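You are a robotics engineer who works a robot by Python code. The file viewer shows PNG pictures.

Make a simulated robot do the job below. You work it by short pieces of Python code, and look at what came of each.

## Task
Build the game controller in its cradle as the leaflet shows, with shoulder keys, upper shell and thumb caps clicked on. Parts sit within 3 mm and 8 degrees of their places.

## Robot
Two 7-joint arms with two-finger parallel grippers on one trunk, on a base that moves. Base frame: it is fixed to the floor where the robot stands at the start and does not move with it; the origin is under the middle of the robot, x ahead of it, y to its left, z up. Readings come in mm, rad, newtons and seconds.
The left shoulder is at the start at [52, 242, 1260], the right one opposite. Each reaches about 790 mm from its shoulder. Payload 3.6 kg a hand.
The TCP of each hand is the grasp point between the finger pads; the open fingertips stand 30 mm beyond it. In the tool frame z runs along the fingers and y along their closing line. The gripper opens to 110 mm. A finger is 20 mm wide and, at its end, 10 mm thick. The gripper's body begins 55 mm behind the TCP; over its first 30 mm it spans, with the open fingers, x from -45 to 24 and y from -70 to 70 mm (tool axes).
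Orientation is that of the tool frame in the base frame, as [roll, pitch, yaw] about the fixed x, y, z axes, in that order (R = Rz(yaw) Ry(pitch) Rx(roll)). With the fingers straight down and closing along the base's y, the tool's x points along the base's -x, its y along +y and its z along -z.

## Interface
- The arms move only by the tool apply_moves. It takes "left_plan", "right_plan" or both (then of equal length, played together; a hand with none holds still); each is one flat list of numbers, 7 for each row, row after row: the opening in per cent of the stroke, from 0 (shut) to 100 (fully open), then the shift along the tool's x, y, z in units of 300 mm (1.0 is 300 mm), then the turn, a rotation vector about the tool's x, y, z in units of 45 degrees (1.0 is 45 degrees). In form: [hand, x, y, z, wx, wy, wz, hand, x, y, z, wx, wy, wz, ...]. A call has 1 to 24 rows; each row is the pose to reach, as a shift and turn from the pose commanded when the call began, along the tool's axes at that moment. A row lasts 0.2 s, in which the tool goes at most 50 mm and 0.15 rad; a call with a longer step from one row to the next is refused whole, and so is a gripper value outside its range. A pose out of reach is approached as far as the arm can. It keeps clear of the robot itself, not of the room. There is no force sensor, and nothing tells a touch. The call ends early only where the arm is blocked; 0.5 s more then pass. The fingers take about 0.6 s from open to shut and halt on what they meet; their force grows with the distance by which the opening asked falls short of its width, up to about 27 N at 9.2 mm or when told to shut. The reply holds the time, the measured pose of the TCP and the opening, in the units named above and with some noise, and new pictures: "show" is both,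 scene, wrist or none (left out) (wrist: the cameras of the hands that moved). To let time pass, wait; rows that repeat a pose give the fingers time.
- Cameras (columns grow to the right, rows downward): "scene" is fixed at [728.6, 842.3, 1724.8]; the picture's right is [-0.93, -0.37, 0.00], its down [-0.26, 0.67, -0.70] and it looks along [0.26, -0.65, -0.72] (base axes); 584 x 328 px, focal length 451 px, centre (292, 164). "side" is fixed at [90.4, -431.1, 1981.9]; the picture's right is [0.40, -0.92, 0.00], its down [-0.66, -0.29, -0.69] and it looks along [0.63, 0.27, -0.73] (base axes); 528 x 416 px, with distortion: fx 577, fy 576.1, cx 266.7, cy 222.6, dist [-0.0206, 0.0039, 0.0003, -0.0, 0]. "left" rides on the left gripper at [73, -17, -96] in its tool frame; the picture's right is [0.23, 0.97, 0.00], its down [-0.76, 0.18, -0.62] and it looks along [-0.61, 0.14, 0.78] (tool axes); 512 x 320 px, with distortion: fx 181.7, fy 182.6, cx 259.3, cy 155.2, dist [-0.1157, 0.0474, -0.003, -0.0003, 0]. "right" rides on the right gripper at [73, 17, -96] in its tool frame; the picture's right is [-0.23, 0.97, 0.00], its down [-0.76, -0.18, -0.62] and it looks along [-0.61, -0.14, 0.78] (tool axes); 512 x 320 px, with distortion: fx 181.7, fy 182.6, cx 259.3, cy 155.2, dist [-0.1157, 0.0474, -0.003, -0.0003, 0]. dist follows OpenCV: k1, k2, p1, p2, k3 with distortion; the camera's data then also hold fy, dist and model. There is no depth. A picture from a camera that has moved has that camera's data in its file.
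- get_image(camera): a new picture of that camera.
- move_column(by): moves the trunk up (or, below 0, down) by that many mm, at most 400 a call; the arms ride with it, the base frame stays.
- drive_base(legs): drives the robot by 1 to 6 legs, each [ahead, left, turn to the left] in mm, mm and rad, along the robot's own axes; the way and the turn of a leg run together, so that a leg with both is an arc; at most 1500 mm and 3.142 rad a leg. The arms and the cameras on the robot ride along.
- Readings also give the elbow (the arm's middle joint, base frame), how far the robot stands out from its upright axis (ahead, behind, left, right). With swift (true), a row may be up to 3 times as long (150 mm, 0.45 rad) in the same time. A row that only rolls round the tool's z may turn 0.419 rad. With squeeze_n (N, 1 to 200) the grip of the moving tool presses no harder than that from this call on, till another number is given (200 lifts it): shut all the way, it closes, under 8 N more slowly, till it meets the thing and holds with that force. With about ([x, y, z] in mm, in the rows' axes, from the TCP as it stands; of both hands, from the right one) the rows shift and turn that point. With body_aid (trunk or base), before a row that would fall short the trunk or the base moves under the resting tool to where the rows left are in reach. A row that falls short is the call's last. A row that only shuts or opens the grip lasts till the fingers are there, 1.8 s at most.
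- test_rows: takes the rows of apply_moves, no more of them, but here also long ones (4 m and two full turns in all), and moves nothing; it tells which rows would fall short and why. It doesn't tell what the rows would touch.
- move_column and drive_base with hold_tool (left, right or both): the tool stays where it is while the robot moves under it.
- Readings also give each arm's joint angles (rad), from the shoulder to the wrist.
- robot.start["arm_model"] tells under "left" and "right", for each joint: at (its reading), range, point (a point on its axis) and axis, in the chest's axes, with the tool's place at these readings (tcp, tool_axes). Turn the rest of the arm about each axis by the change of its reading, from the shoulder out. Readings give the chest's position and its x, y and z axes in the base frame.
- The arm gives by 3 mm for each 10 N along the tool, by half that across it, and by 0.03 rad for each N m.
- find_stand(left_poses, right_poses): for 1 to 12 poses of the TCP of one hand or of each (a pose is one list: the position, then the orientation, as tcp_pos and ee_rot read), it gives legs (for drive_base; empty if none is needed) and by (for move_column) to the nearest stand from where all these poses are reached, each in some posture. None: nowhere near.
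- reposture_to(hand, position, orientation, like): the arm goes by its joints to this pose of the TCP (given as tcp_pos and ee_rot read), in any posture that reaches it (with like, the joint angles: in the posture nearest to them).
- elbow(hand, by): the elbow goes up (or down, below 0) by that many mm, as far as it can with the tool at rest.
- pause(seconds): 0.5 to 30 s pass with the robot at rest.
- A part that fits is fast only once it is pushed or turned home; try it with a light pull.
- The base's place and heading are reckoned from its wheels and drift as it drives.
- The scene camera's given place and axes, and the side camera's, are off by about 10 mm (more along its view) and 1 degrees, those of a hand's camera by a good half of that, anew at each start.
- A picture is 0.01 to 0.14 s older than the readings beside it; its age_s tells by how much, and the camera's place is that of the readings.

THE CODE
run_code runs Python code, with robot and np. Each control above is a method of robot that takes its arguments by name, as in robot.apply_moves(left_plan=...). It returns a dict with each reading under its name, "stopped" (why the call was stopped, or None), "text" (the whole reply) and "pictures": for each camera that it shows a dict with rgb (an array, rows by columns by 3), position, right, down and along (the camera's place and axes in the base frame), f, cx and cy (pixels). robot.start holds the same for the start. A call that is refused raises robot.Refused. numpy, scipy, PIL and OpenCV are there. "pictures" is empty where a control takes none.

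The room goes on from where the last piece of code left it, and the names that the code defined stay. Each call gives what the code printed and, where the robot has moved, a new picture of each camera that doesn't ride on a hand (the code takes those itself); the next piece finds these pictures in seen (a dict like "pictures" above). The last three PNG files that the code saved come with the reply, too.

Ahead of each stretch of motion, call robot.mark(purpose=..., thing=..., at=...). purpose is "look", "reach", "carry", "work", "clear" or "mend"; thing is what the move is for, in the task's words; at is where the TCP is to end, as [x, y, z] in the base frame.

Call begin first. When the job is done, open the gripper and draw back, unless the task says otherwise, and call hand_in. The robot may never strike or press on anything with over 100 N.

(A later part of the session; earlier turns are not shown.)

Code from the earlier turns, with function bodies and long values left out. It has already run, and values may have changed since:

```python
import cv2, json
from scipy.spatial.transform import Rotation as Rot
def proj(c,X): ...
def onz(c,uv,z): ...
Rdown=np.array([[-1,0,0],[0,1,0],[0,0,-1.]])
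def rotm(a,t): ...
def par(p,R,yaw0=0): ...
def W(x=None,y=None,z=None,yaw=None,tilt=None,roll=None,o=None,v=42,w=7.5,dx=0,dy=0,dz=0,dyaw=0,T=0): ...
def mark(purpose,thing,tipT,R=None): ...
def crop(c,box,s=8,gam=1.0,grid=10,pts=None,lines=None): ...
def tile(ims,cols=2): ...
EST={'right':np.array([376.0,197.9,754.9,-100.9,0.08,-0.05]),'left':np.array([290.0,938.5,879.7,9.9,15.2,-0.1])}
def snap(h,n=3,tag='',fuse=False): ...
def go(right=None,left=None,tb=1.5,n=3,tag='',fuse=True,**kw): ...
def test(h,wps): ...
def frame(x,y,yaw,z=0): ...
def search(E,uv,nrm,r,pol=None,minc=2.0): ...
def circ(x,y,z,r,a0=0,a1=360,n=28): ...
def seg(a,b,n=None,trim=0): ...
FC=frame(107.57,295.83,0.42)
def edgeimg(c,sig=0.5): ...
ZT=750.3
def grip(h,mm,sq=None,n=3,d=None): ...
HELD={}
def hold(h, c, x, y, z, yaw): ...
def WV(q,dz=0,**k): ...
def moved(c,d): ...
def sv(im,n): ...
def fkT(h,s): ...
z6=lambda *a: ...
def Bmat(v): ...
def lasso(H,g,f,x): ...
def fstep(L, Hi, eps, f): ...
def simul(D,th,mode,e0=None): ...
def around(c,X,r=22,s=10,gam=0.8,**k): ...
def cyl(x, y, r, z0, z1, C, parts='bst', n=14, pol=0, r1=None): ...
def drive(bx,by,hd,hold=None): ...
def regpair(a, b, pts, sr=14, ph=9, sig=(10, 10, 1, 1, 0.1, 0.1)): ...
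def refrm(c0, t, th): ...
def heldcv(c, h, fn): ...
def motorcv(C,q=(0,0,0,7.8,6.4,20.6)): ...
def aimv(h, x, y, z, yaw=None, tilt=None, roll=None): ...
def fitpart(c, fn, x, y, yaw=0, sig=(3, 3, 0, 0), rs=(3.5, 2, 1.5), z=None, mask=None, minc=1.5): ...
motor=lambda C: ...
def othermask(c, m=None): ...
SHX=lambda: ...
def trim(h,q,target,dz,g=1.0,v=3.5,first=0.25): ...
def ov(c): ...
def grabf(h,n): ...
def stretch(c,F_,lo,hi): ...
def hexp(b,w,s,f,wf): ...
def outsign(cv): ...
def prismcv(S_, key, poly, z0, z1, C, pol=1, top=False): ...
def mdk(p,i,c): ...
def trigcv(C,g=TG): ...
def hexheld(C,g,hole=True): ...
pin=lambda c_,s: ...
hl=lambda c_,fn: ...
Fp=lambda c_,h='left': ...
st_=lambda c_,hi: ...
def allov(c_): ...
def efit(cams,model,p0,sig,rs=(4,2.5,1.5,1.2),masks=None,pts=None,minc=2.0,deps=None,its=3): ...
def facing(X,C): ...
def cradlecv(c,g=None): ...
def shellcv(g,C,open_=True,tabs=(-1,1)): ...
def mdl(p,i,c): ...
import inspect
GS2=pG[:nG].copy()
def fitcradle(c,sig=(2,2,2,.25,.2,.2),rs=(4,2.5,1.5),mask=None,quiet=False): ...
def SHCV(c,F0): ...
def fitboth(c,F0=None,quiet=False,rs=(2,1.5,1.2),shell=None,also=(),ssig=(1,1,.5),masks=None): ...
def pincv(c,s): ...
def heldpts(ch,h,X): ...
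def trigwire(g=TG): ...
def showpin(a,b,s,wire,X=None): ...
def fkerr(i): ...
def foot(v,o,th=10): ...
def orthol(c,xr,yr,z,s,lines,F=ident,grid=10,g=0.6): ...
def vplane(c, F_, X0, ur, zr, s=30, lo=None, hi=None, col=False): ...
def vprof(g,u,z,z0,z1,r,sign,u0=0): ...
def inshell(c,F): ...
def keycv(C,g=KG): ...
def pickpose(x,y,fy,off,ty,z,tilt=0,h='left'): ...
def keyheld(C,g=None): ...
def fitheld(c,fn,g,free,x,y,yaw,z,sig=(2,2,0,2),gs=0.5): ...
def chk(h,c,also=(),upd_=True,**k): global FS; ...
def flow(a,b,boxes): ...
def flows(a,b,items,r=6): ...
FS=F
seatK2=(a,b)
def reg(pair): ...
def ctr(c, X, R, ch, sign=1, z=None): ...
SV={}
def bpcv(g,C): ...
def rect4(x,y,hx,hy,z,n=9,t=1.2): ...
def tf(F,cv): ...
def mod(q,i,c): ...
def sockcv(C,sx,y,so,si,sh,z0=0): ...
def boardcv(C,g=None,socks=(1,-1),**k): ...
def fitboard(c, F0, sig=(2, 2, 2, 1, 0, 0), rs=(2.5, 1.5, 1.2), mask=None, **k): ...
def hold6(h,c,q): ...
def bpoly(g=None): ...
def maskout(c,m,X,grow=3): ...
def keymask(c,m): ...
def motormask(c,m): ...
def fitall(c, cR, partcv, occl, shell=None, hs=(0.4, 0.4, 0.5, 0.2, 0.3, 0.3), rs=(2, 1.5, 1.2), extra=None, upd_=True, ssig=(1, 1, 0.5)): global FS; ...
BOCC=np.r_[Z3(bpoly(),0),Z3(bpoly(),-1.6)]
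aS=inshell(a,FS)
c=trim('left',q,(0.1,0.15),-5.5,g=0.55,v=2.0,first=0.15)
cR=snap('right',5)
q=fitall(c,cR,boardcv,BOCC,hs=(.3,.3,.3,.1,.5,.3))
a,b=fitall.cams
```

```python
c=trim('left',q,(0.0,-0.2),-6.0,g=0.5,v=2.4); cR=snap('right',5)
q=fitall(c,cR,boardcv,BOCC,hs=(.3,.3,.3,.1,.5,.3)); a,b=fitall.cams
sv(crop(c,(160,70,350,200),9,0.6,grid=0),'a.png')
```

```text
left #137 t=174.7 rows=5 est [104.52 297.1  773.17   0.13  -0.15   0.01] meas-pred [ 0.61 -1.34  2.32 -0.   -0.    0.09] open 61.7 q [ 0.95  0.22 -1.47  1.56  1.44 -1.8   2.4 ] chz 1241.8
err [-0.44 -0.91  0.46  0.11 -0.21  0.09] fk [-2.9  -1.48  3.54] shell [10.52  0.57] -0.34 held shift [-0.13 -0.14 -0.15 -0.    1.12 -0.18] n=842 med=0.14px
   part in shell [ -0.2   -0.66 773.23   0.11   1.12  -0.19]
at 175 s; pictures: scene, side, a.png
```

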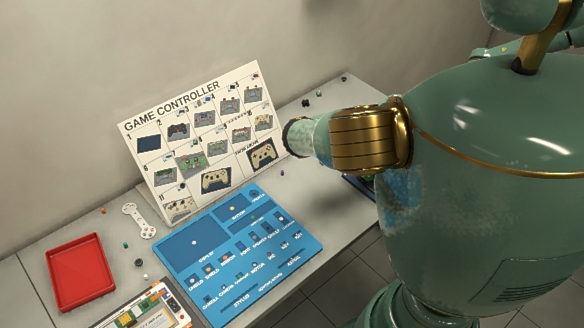

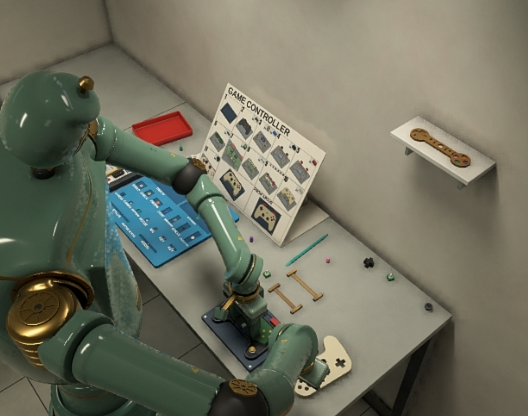

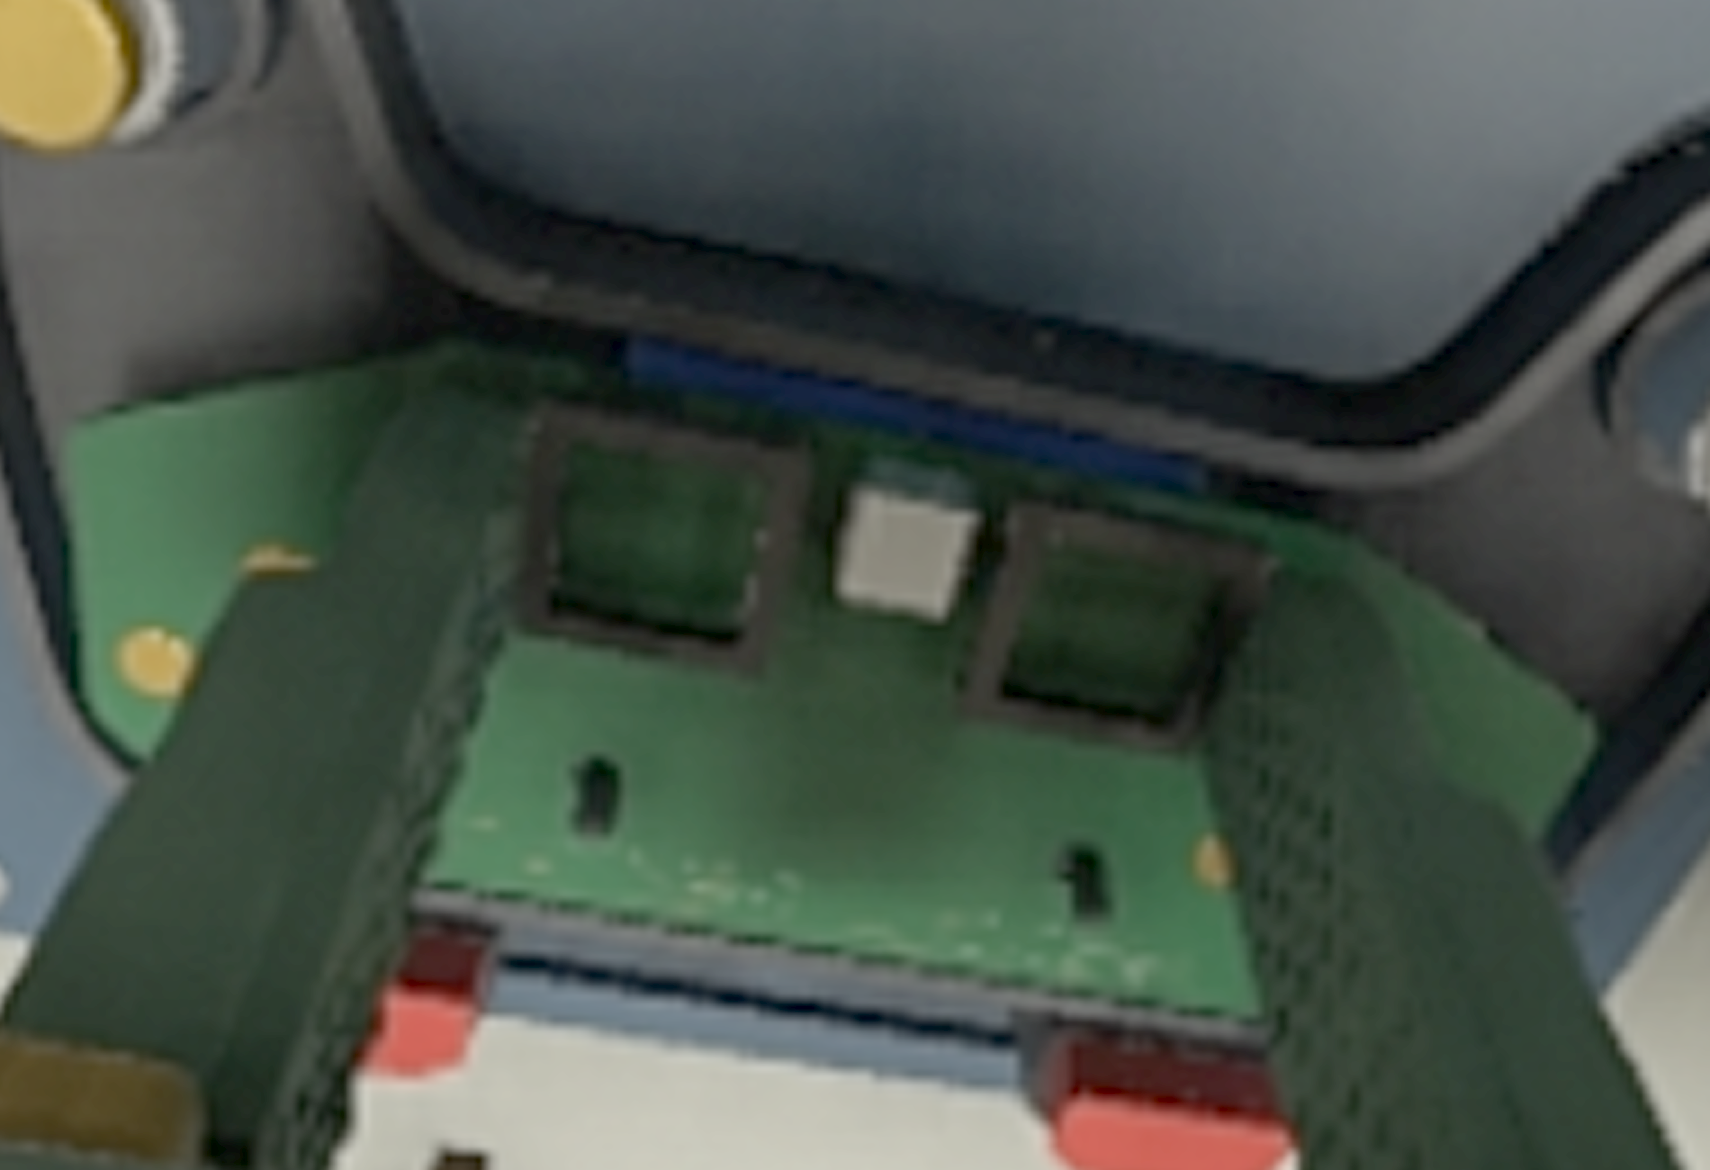

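```python
mark('clear','circuit board',EST['left']+[22,10,36,0,0,0])
c=go(left=[W(dz=1.2,T=1),W(o=71,T=2),W(dz=14,v=10),W(dx=22,dy=10,dz=22,v=22,o=50)],tb=0.8,fuse=False,n=10); cR=snap('right',10)
BD=np.array([0,-0.3,773.2,0,0,0.])   # board in shell
def fitstat(cs,partcv,P0,occl,ps=(1,1,1,.5,.4,.3),shell=None,rs=(2,1.5,1.2),extra=None,ssig=(1,1,.5),quiet=False,hide=None):
    # cameras, shell and a part that lies in the shell (pose P0 in the shell frame)
    global FS
    PR=lambda p:(lambda X:np.array(X)@Rot.from_euler('ZYX',p[3:6],degrees=True).as_matrix().T+p[:3])
    m0=[othermask(x) for x in cs]
    if hide: m0=[hide(x,m) for x,m in zip(cs,m0)]
    m1=[keymask(x,maskout(x,m,FS(PR(P0)(occl)),1)) for x,m in zip(cs,m0)]
    sh=shell or (lambda a,F0:shellcv(GS2,F0.inv(a['position']),open_=False,tabs=()))
    d,F=fitboth(cs[0],also=cs[1:],quiet=True,masks=m1,shell=sh,ssig=ssig); c1=fitboth.cams; n=len(cs)
    cc=[cradlecv(a) for a in c1]; sc_=[sh(a,F) for a in c1]; pc=[partcv(F.inv(a['position'])-P0[:3]) for a in c1]
    def mod(q,i,c):
        k=i%n; cm=moved(c,q[9+6*k:15+6*k]); F_=frame(*q[:3])
        if i<n: return cm,cc[k]+tf(F_,sc_[k])
        f=PR(q[3:9]); return cm,tf(lambda X:F_(f(X)),pc[k])
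    q=efit(c1+c1,mod,np.r_[F.a[:3],P0,np.zeros(6*n)],np.r_[ssig,ps,[.5,.5,.5,.1,.1,.1]*n],rs=rs,masks=m1+m0,minc=1.2)
    FS=frame(*q[:3]); fitstat.cams=[moved(a,q[9+6*k:15+6*k]) for k,a in enumerate(c1)]; a=fitstat.cams[0]
    if not quiet: print('err',par(a['p'],a['R'],cs[0]['pred'][3])-cs[0]['par'],'shell',FC.inv([q[0],q[1],0])[:2],round(q[2]-FC.a[2],2),'part in shell',q[3:9],efit.info)
    return q[3:9]
bcv2=lambda C:boardcv(C,holes=False,onlytop=True)
BD=fitstat([c,cR],bcv2,BD,BOCC); a,b=fitstat.cams; L=efit.lines; seatB=(a,b)
sv(crop(a,(110,0,410,210),6,0.6,grid=0,lines=L[0]+[(x,1) for x in L[2]]),'a.png')
sv(tile([around(x,[250,395,758],18,16,0.7) for x in(a,seatK2[0],SV[116]['tab'],SV[122]['tab'],SV[82]['tab'],b)],3),'b.png')
```

```text
left #139 t=176.5 rows=7 est [126.52 307.1  810.37   0.13  -0.15   0.01] meas-pred [-0.27  0.6   0.47 -0.05 -0.01 -0.13] open 52.0 q [ 1.02  0.29 -1.44  1.65  1.54 -1.87  2.42] chz 1241.8
err [-0.68  0.2  -0.94  0.03 -0.22 -0.08] shell [10.61  0.54] -0.38 part in shell [  0.06  -0.51 773.07  -0.02   0.8    0.02] n=1339 med=0.15px
at 176 s; pictures: scene, side, a.png, b.png
```

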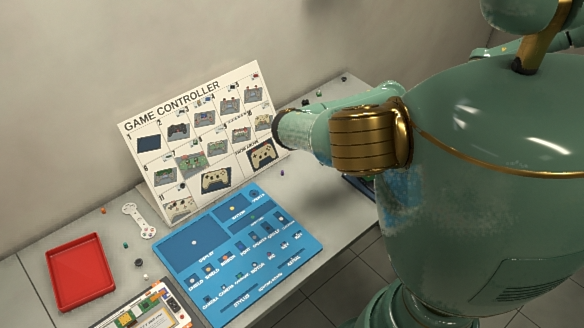

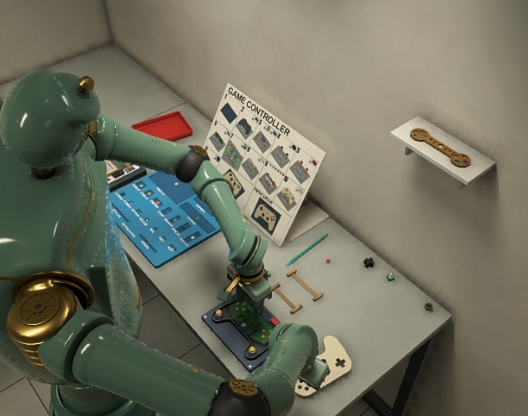

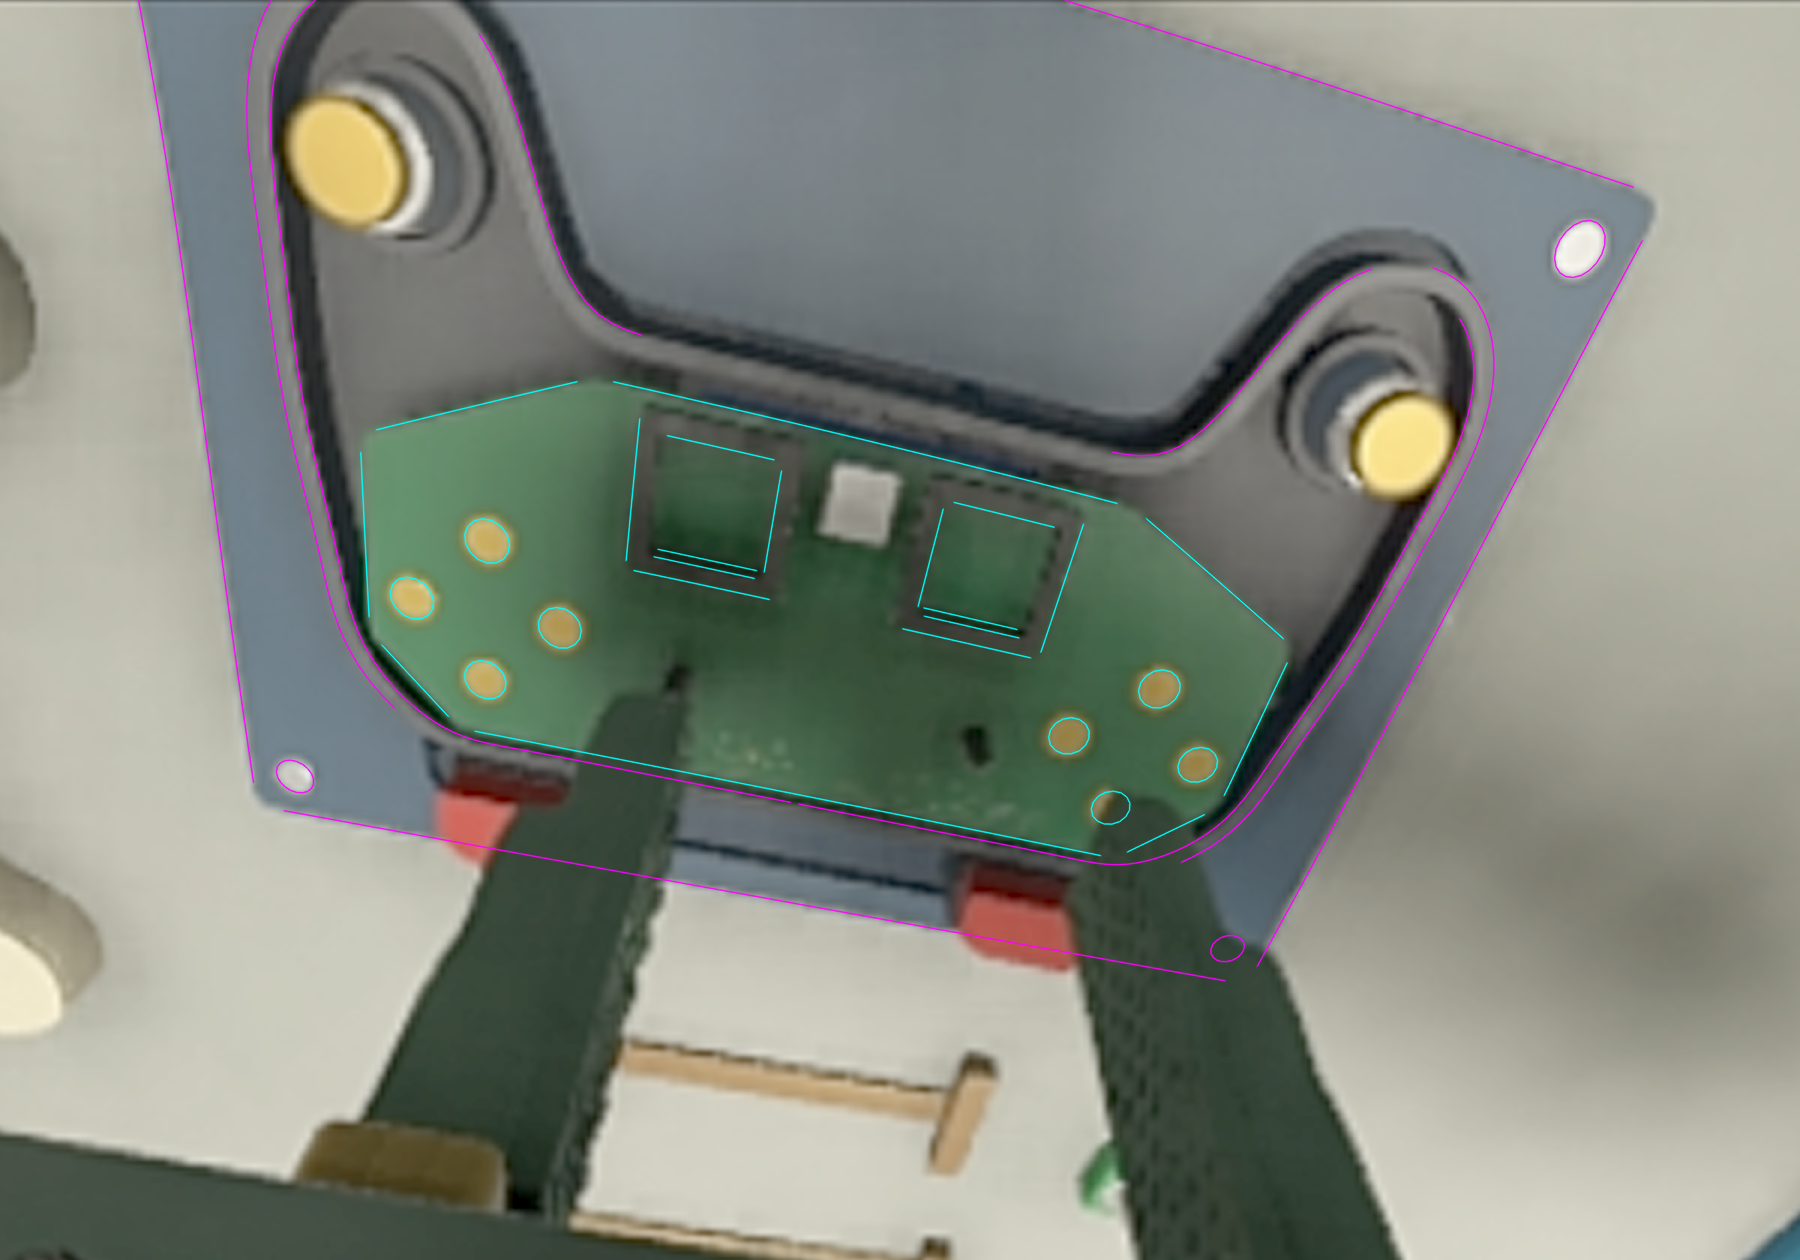

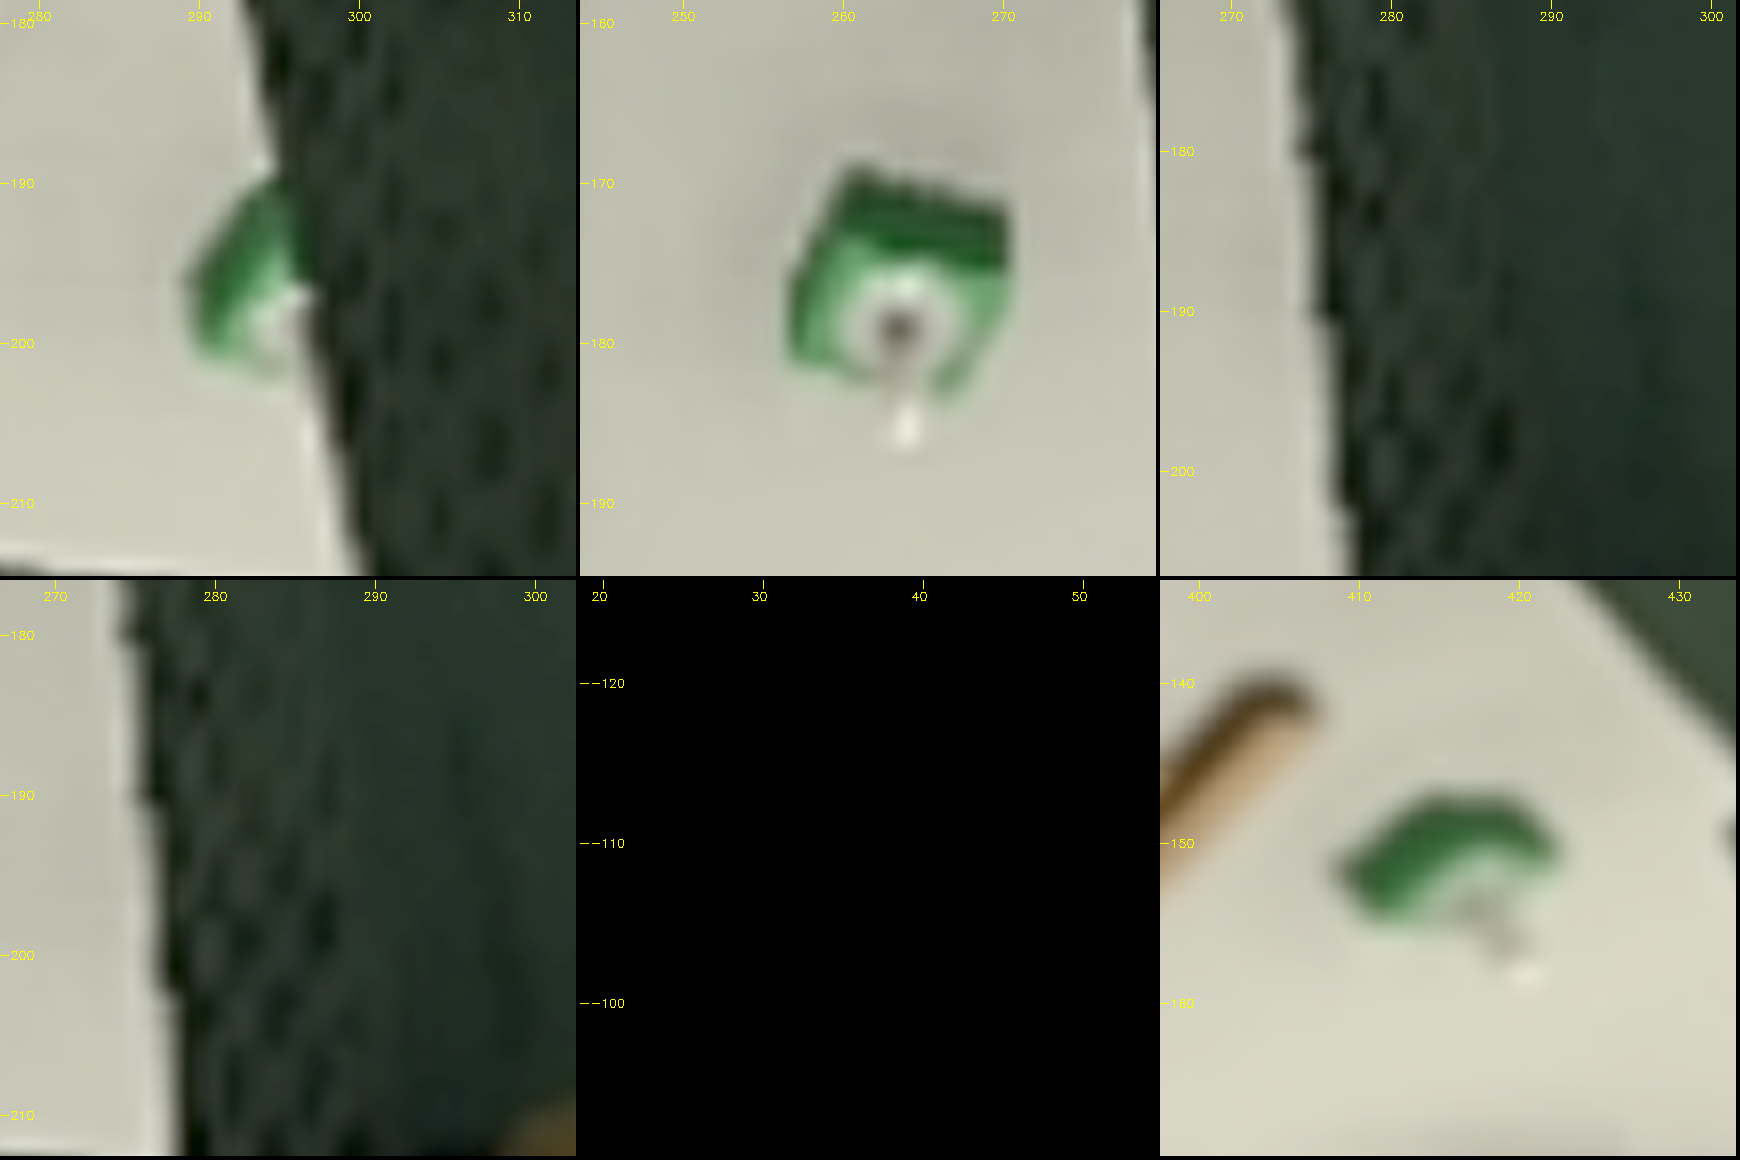

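```python
BD2=fitstat([c,cR],lambda C:boardcv(C,holes=False,outl=False),np.array([0,-0.3,773.2,0,0,0.]),BOCC,ps=(1,1,1,.5,2,1))
def sq(w): return np.array([(-w,-w),(w,-w),(w,w),(-w,w)],float)
def stickcv(C,g):
    w,h=g[:2]; cv=[]
    for e in rect4(0,0,w,w,h,n=9,t=1.2):
        f=facing(e,C).mean(); cv.append((e,-1 if f>0 else 1,1. if (f>0.3) else (0.5 if f<0 else 0.)))
        cv.append((e-[0,0,h],1,1.*(f>0)))
    P=sq(w); fc=[facing(e,C).mean()>0 for e in rect4(0,0,w,w,h)]; corners=[(w,-w),(w,w),(-w,w),(-w,-w)]
    for k in range(4):
        if fc[k]!=fc[k-1]:
            e=seg((*corners[k],0),(*corners[k],h),5,1.5); cv.append((e[::-1] if fc[k] else e,1,1.))
    return cv
cs=[seatK2[0],b,seatK2[1],SV[95]['tab'],SV[111]['tab']]
S0=frame(250,395,-8,748.3)
p=efit(cs,lambda q,i,c:(c,tf(frame(q[0],q[1],q[3],q[2]),stickcv(S0.inv(c['position']),q[4:]))),[250,395,748.3,-8,8,10],[4,4,0,10,1,2],rs=(4,3,2,1.5),masks=[othermask(x) for x in cs]); print(p,efit.sd,efit.info)
sv(tile([around(x,[250,395,758],14,16,0.7,lines=efit.lines[i]) for i,x in enumerate(cs)],3),'a.png')
```

```text
err [-0.65  0.23 -0.95  0.03 -0.23 -0.09] shell [10.59  0.54] -0.38 part in shell [  0.1   -0.44 773.14  -0.03   0.7    0.04] n=1093 med=0.15px
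[252.39 396.52 748.3   -8.31   7.64  10.57] [0.12 0.1  0.   0.83 0.06 0.13] n=233 med=0.22px
at 176 s; pictures: a.png
```

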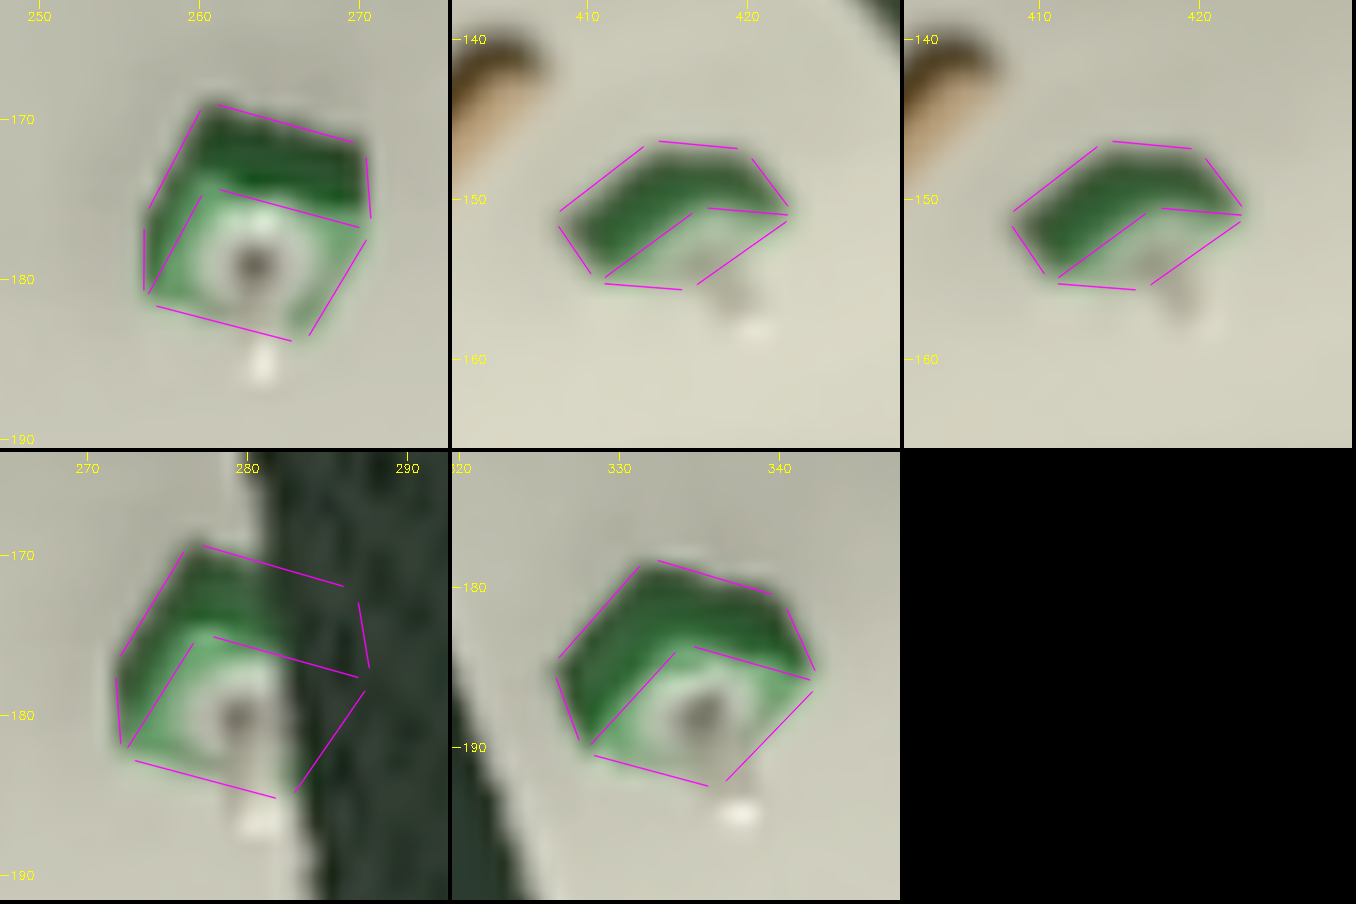

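```python
ref=SV[95]
def patchtri(ref,X0,ids,r=4.0,zs=np.arange(766,776,0.1)):
    out=[]; s=3; n=int(r*s); xx,yy=np.meshgrid(np.arange(-n,n+1)/s,np.arange(-n,n+1)/s); u0=proj(ref,X0)[0]
    G={i:SV[i]['rgb'].astype(np.float32)[...,0] for i in ids}; Gr=ref['rgb'].astype(np.float32)[...,0]
    def P(c,G,X): uv=proj(c,np.c_[X[0]+xx.ravel(),X[1]+yy.ravel(),np.full(xx.size,X[2])]).astype(np.float32); p=cv2.remap(G,uv[:,0].reshape(xx.shape),uv[:,1].reshape(xx.shape),cv2.INTER_CUBIC); p=p-p.mean(); return p/np.linalg.norm(p)
    for i in ids:
        sc=[(P(ref,Gr,X)*P(SV[i],G[i],X)).sum() for X in (onz(ref,u0,z) for z in zs)]; k=int(np.argmax(sc)); out.append((i,round(zs[k],1),round(float(sc[k]),2)))
    return out
for X in([-3,14,771],[-3,-12,771],[-17,14,771],[-17,-12,771],[-3,3,771]): print(X,patchtri(ref,np.array(X,float),(82,100,111),r=5))
```

```text
[-3, 14, 771] [(82, np.float64(770.3), 0.92), (100, np.float64(770.4), 0.98), (111, np.float64(770.5), 0.98)]
[-3, -12, 771] [(82, np.float64(769.1), 0.24), (100, np.float64(770.4), 0.99), (111, np.float64(770.6), 0.98)]
[-17, 14, 771] [(82, np.float64(770.4), 0.47), (100, np.float64(770.4), 0.95), (111, np.float64(770.5), 0.97)]
[-17, -12, 771] [(82, np.float64(768.4), 0.1), (100, np.float64(770.4), 0.97), (111, np.float64(770.5), 0.96)]
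[-3, 3, 771] [(82, np.float64(771.3), 0.21), (100, np.float64(770.4), 0.99), (111, np.float64(770.6), 0.99)]
at 176 s; pictures: none, as the robot has not moved
```

```python
ZT2=749.2; SG=np.array([7.64,10.57]); SA=[252.4,396.5,-8.3]
pk=pickpose(*SA,0,SA[2],ZT2+5.2)
wps=[W(pk[0]-22,pk[1]-15,803,pk[3],0,0,o=30),WV(pk,34,v=22),WV(pk,28,v=4,T=1)]
r=test('left',wps+[WV(pk,0)])
if 'every row' in r['text']:
    mark('reach','stick module',pk)
    c=go(left=wps,n=8); hoverSA=c; print(fkerr(c['id']))
    q,g=fitheld(c,stickcv,SG,(0,1),*SA,ZT2,sig=(3,3,0,4),gs=0.5)
    sv(tile([around(c,[q[0],q[1],ZT+10],24,16,0.7,lines=efit.lines[0]),around(c,[q[0],q[1],ZT+10],24,16,0.7)]),'a.png')
```

```text
left 9 every row is in reach
left #141 t=178.4 rows=8 est [252.83 397.35 782.58  -8.23  -0.01   0.03] meas-pred [ 0.65  0.4   0.35  0.13 -0.03  0.06] open 30.1 q [ 0.98  0.55 -1.32  1.52  1.51 -1.69  1.81] chz 1241.8
[-1.65 -0.01  2.65  0.2   0.05  0.06]
part [252.07 396.65 749.2   -5.31] g [ 7.49 10.69] sd [0.14 0.09 0.86 0.09 0.34] n=47 med=0.20px
at 178 s; pictures: scene, side, a.png
```

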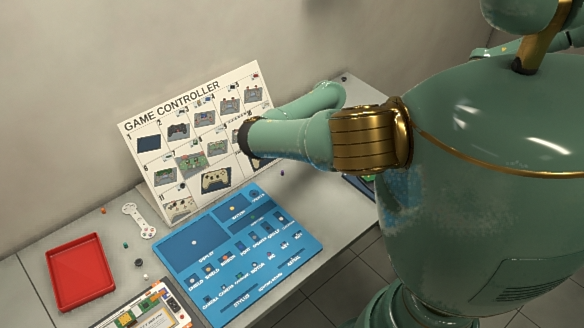

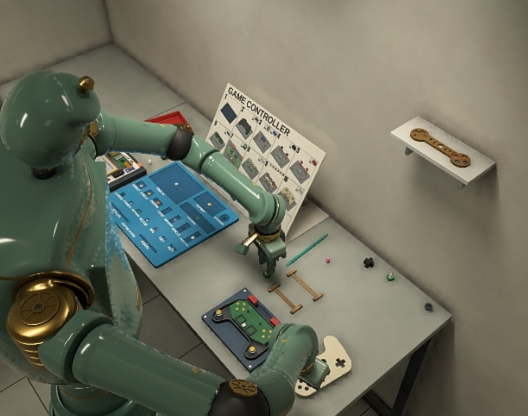

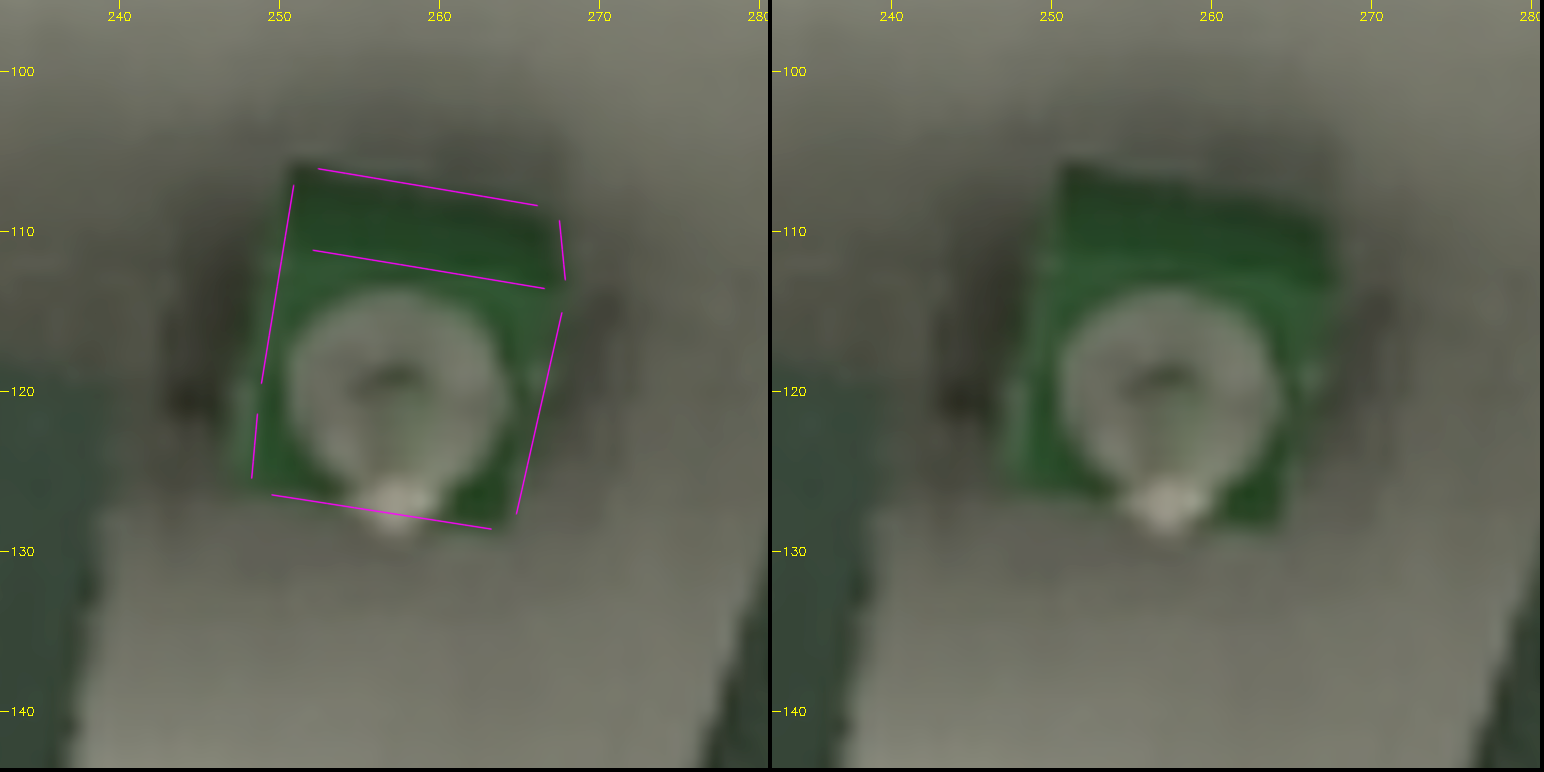

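```python
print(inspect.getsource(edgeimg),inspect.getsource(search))
def chan(c,f):
    c=dict(c); x=c['rgb'].astype(np.float32); g=np.clip(f(x[...,0],x[...,1],x[...,2]),0,255); c['rgb']=np.repeat(g[...,None],3,2).astype(np.uint8); return c
green=lambda c:chan(c,lambda R,G,B:220*((R+B)/2+4)/(G+4))
def stickcv(C,g,inner=False):
    w,h,rc,hc=g[:4]; cv=[]
    for e in rect4(0,0,w,w,h,n=9,t=1.2):
        f=facing(e,C).mean()
        if f<0: cv.append((e,1,np.where((np.abs(e[:,:2]@np.array([-C[1],C[0]])/np.hypot(*C[:2]))<3.8),0,1.)))
        else: cv.append((e-[0,0,h],1,1.))
    fc=[facing(e,C).mean()>0 for e in rect4(0,0,w,w,h)]; corners=[(w,-w),(w,w),(-w,w),(-w,-w)]
    for k in range(4):
        if fc[k]!=fc[k-1]:
            e=seg((*corners[k],0),(*corners[k],h),5,1.5); cv.append((e[::-1] if fc[k] else e,1,1.))
    a=np.degrees(np.arctan2(C[1],C[0])); cv.append((circ(0,0,h+hc,rc,a-130,a+130,24),-1,1.))
    return cv
SG=np.array([7.9,10.5,6.3,0.5]); cg=green(c)
q,g=fitheld(cg,stickcv,SG,(0,1,2,3),*SA,ZT2,sig=(3,3,0,4),gs=0.4)
sv(tile([around(cg,[q[0],q[1],ZT+10],20,16,1,lines=efit.lines[0]),around(c,[q[0],q[1],ZT+10],20,16,0.7,lines=efit.lines[0])]),'a.png')
```

```text
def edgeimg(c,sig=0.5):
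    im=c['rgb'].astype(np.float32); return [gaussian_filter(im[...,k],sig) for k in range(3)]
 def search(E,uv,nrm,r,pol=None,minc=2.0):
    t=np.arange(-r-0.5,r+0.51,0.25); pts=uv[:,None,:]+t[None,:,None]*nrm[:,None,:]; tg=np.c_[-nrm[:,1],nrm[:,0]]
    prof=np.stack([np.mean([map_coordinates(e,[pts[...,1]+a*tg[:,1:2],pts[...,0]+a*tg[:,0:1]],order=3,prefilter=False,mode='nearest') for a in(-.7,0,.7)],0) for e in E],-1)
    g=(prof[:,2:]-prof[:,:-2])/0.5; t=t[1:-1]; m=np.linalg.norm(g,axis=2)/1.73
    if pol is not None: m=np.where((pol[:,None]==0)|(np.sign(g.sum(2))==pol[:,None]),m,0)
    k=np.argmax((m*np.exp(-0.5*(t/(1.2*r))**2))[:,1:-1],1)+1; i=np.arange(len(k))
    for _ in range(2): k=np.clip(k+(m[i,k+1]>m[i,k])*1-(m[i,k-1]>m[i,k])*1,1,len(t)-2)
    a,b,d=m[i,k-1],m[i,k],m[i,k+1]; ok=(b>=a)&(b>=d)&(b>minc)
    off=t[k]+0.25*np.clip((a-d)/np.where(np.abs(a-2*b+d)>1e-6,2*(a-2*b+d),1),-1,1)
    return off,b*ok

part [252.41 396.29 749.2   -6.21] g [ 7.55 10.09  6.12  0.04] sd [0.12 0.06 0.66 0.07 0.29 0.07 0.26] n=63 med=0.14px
at 178 s; pictures: a.png
```

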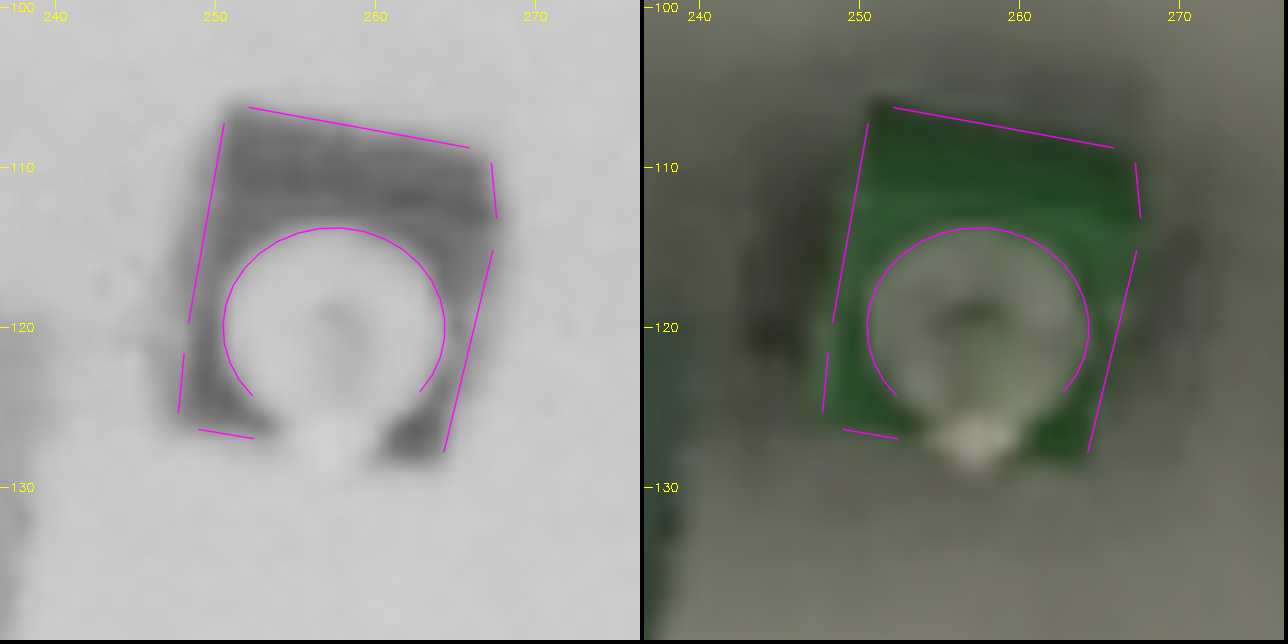

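```python
SG=g.copy(); SA=[q[0],q[1],-6.8]; pk=pickpose(*SA,0,SA[2],ZT2+5.0); pk[4:]=EST['left'][4:]
c=go(left=[WV(pk,18,v=10,T=1,o=25),WV(pk,0,v=7),W(T=1)],tb=0.7,fuse=False,n=6); lowSA=c
q,g=fitheld(green(c),stickcv,SG,(),*SA,ZT2,sig=(3,3,0.8,2))
t_=c['R'].T@(q[:3]-c['p'])-[0,0,30]; print(t_,fkerr(c['id']))
im1=around(c,[q[0],q[1],ZT+10],22,14,0.7,lines=efit.lines[0])
if abs(t_[1]+0.6)<1.5:
    c=grip('left',0,14,n=8); heldSA=c
    def stickheld(C,g): return [x for x in stickcv(C,g) if np.ptp(x[0][:,1])>2]
    q2,g2=fitheld(green(c),stickheld,SG,(),q[0],q[1],q[3],q[2],sig=(2,2,0,1))
    sv(tile([im1,around(c,[q[0],q[1],ZT+10],22,14,0.6,lines=efit.lines[0])]),'a.png'); hold('left',c,q2[0],q2[1],q2[2],EST['left'][3]); print(fkerr(c['id']))
else: sv(im1,'a.png')
```

```text
left #142 t=179.8 rows=6 est [252.49 396.94 754.2   -6.8   -0.01   0.03] meas-pred [-1.17 -0.18  0.81 -0.33 -0.08  0.06] open 25.1 q [ 0.94  0.52 -1.32  1.44  1.44 -1.62  1.77] chz 1241.8
part [253.36 396.82 749.55  -5.64] g [ 7.55 10.09  6.12  0.04] sd [0.34 0.06 0.52 0.63] n=60 med=0.22px
[-0.88 -0.02  4.65] [-2.86 -0.49  2.25 -0.29  0.07  0.09]
left #143 t=180.6 grip -> 15.3 meas-pred [-0.66 -0.16  0.44  0.07 -0.07  0.03]
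part [252.93 396.57 749.55  -5.62] g [ 7.55 10.09  6.12  0.04] sd [0.08 0.08 0.9 ] n=37 med=0.27px
held [-0.49 -0.31  4.65]
[-3.96 -1.24  3.25 -0.   -0.06  0.01]
at 181 s; pictures: scene, side, a.png
```

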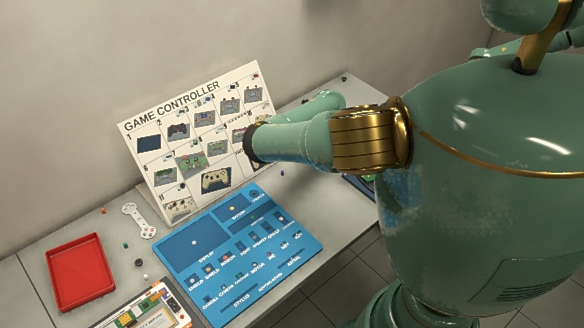

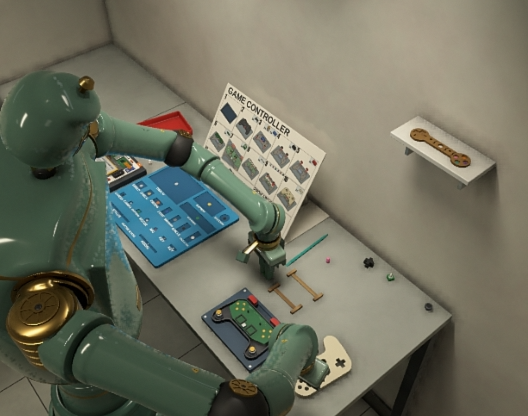

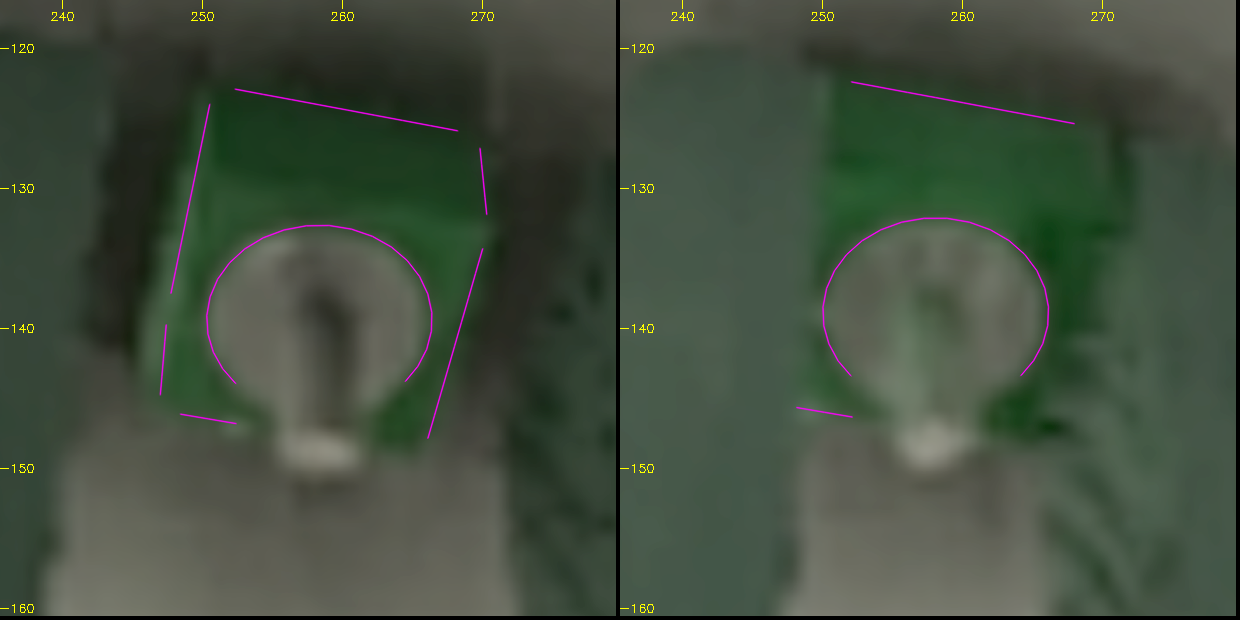

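```python
HELD['left']=(np.array([-0.9,-0.45,35.4]),Rdown.T@rotm([0,0,1],np.radians(90)))
BD=np.array([0.08,-0.47,773.1,0,0.6,0])
P=FS([-14.8,19.55,784.5]); tg=aimv('left',*P,yaw=FS.a[2]-90,tilt=0,roll=0); print(tg)
wps=[W(dz=14,v=10),W(dz=40,dx=-8,v=25),W(tg[0]+10,tg[1]+5,tg[2]+16,tg[3],0,0,v=36),WV(tg,6,v=10),WV(tg,0,v=3.5),W(T=0.5)]
r=test('left',wps)
if 'every row' in r['text']:
    mark('carry','stick module',tg+[0,0,-11,0,0,0])
    c=go(left=wps,tb=1.2,n=8); cR=snap('right',8); print(fkerr(c['id']))
    sv(tile([crop(c,(110,20,410,220),6,0.6,grid=0),crop(cR,(350,40,512,140),8,0.6,grid=0)],1),'a.png')
```

```text
[103.79 316.89 789.9  -89.96   0.     0.  ]
left 20 every row is in reach
left #144 t=184.8 rows=20 est [104.21 317.53 791.04 -90.1   -0.11  -0.13] meas-pred [ 0.57  0.88  1.57 -0.18 -0.14 -0.17] open 15.3 q [ 0.98  0.29 -1.48  1.68  1.48 -1.85  0.89] chz 1241.7
[-2.54 -0.5   3.15 -0.18 -0.09 -0.08]
at 185 s; pictures: scene, side, a.png
```

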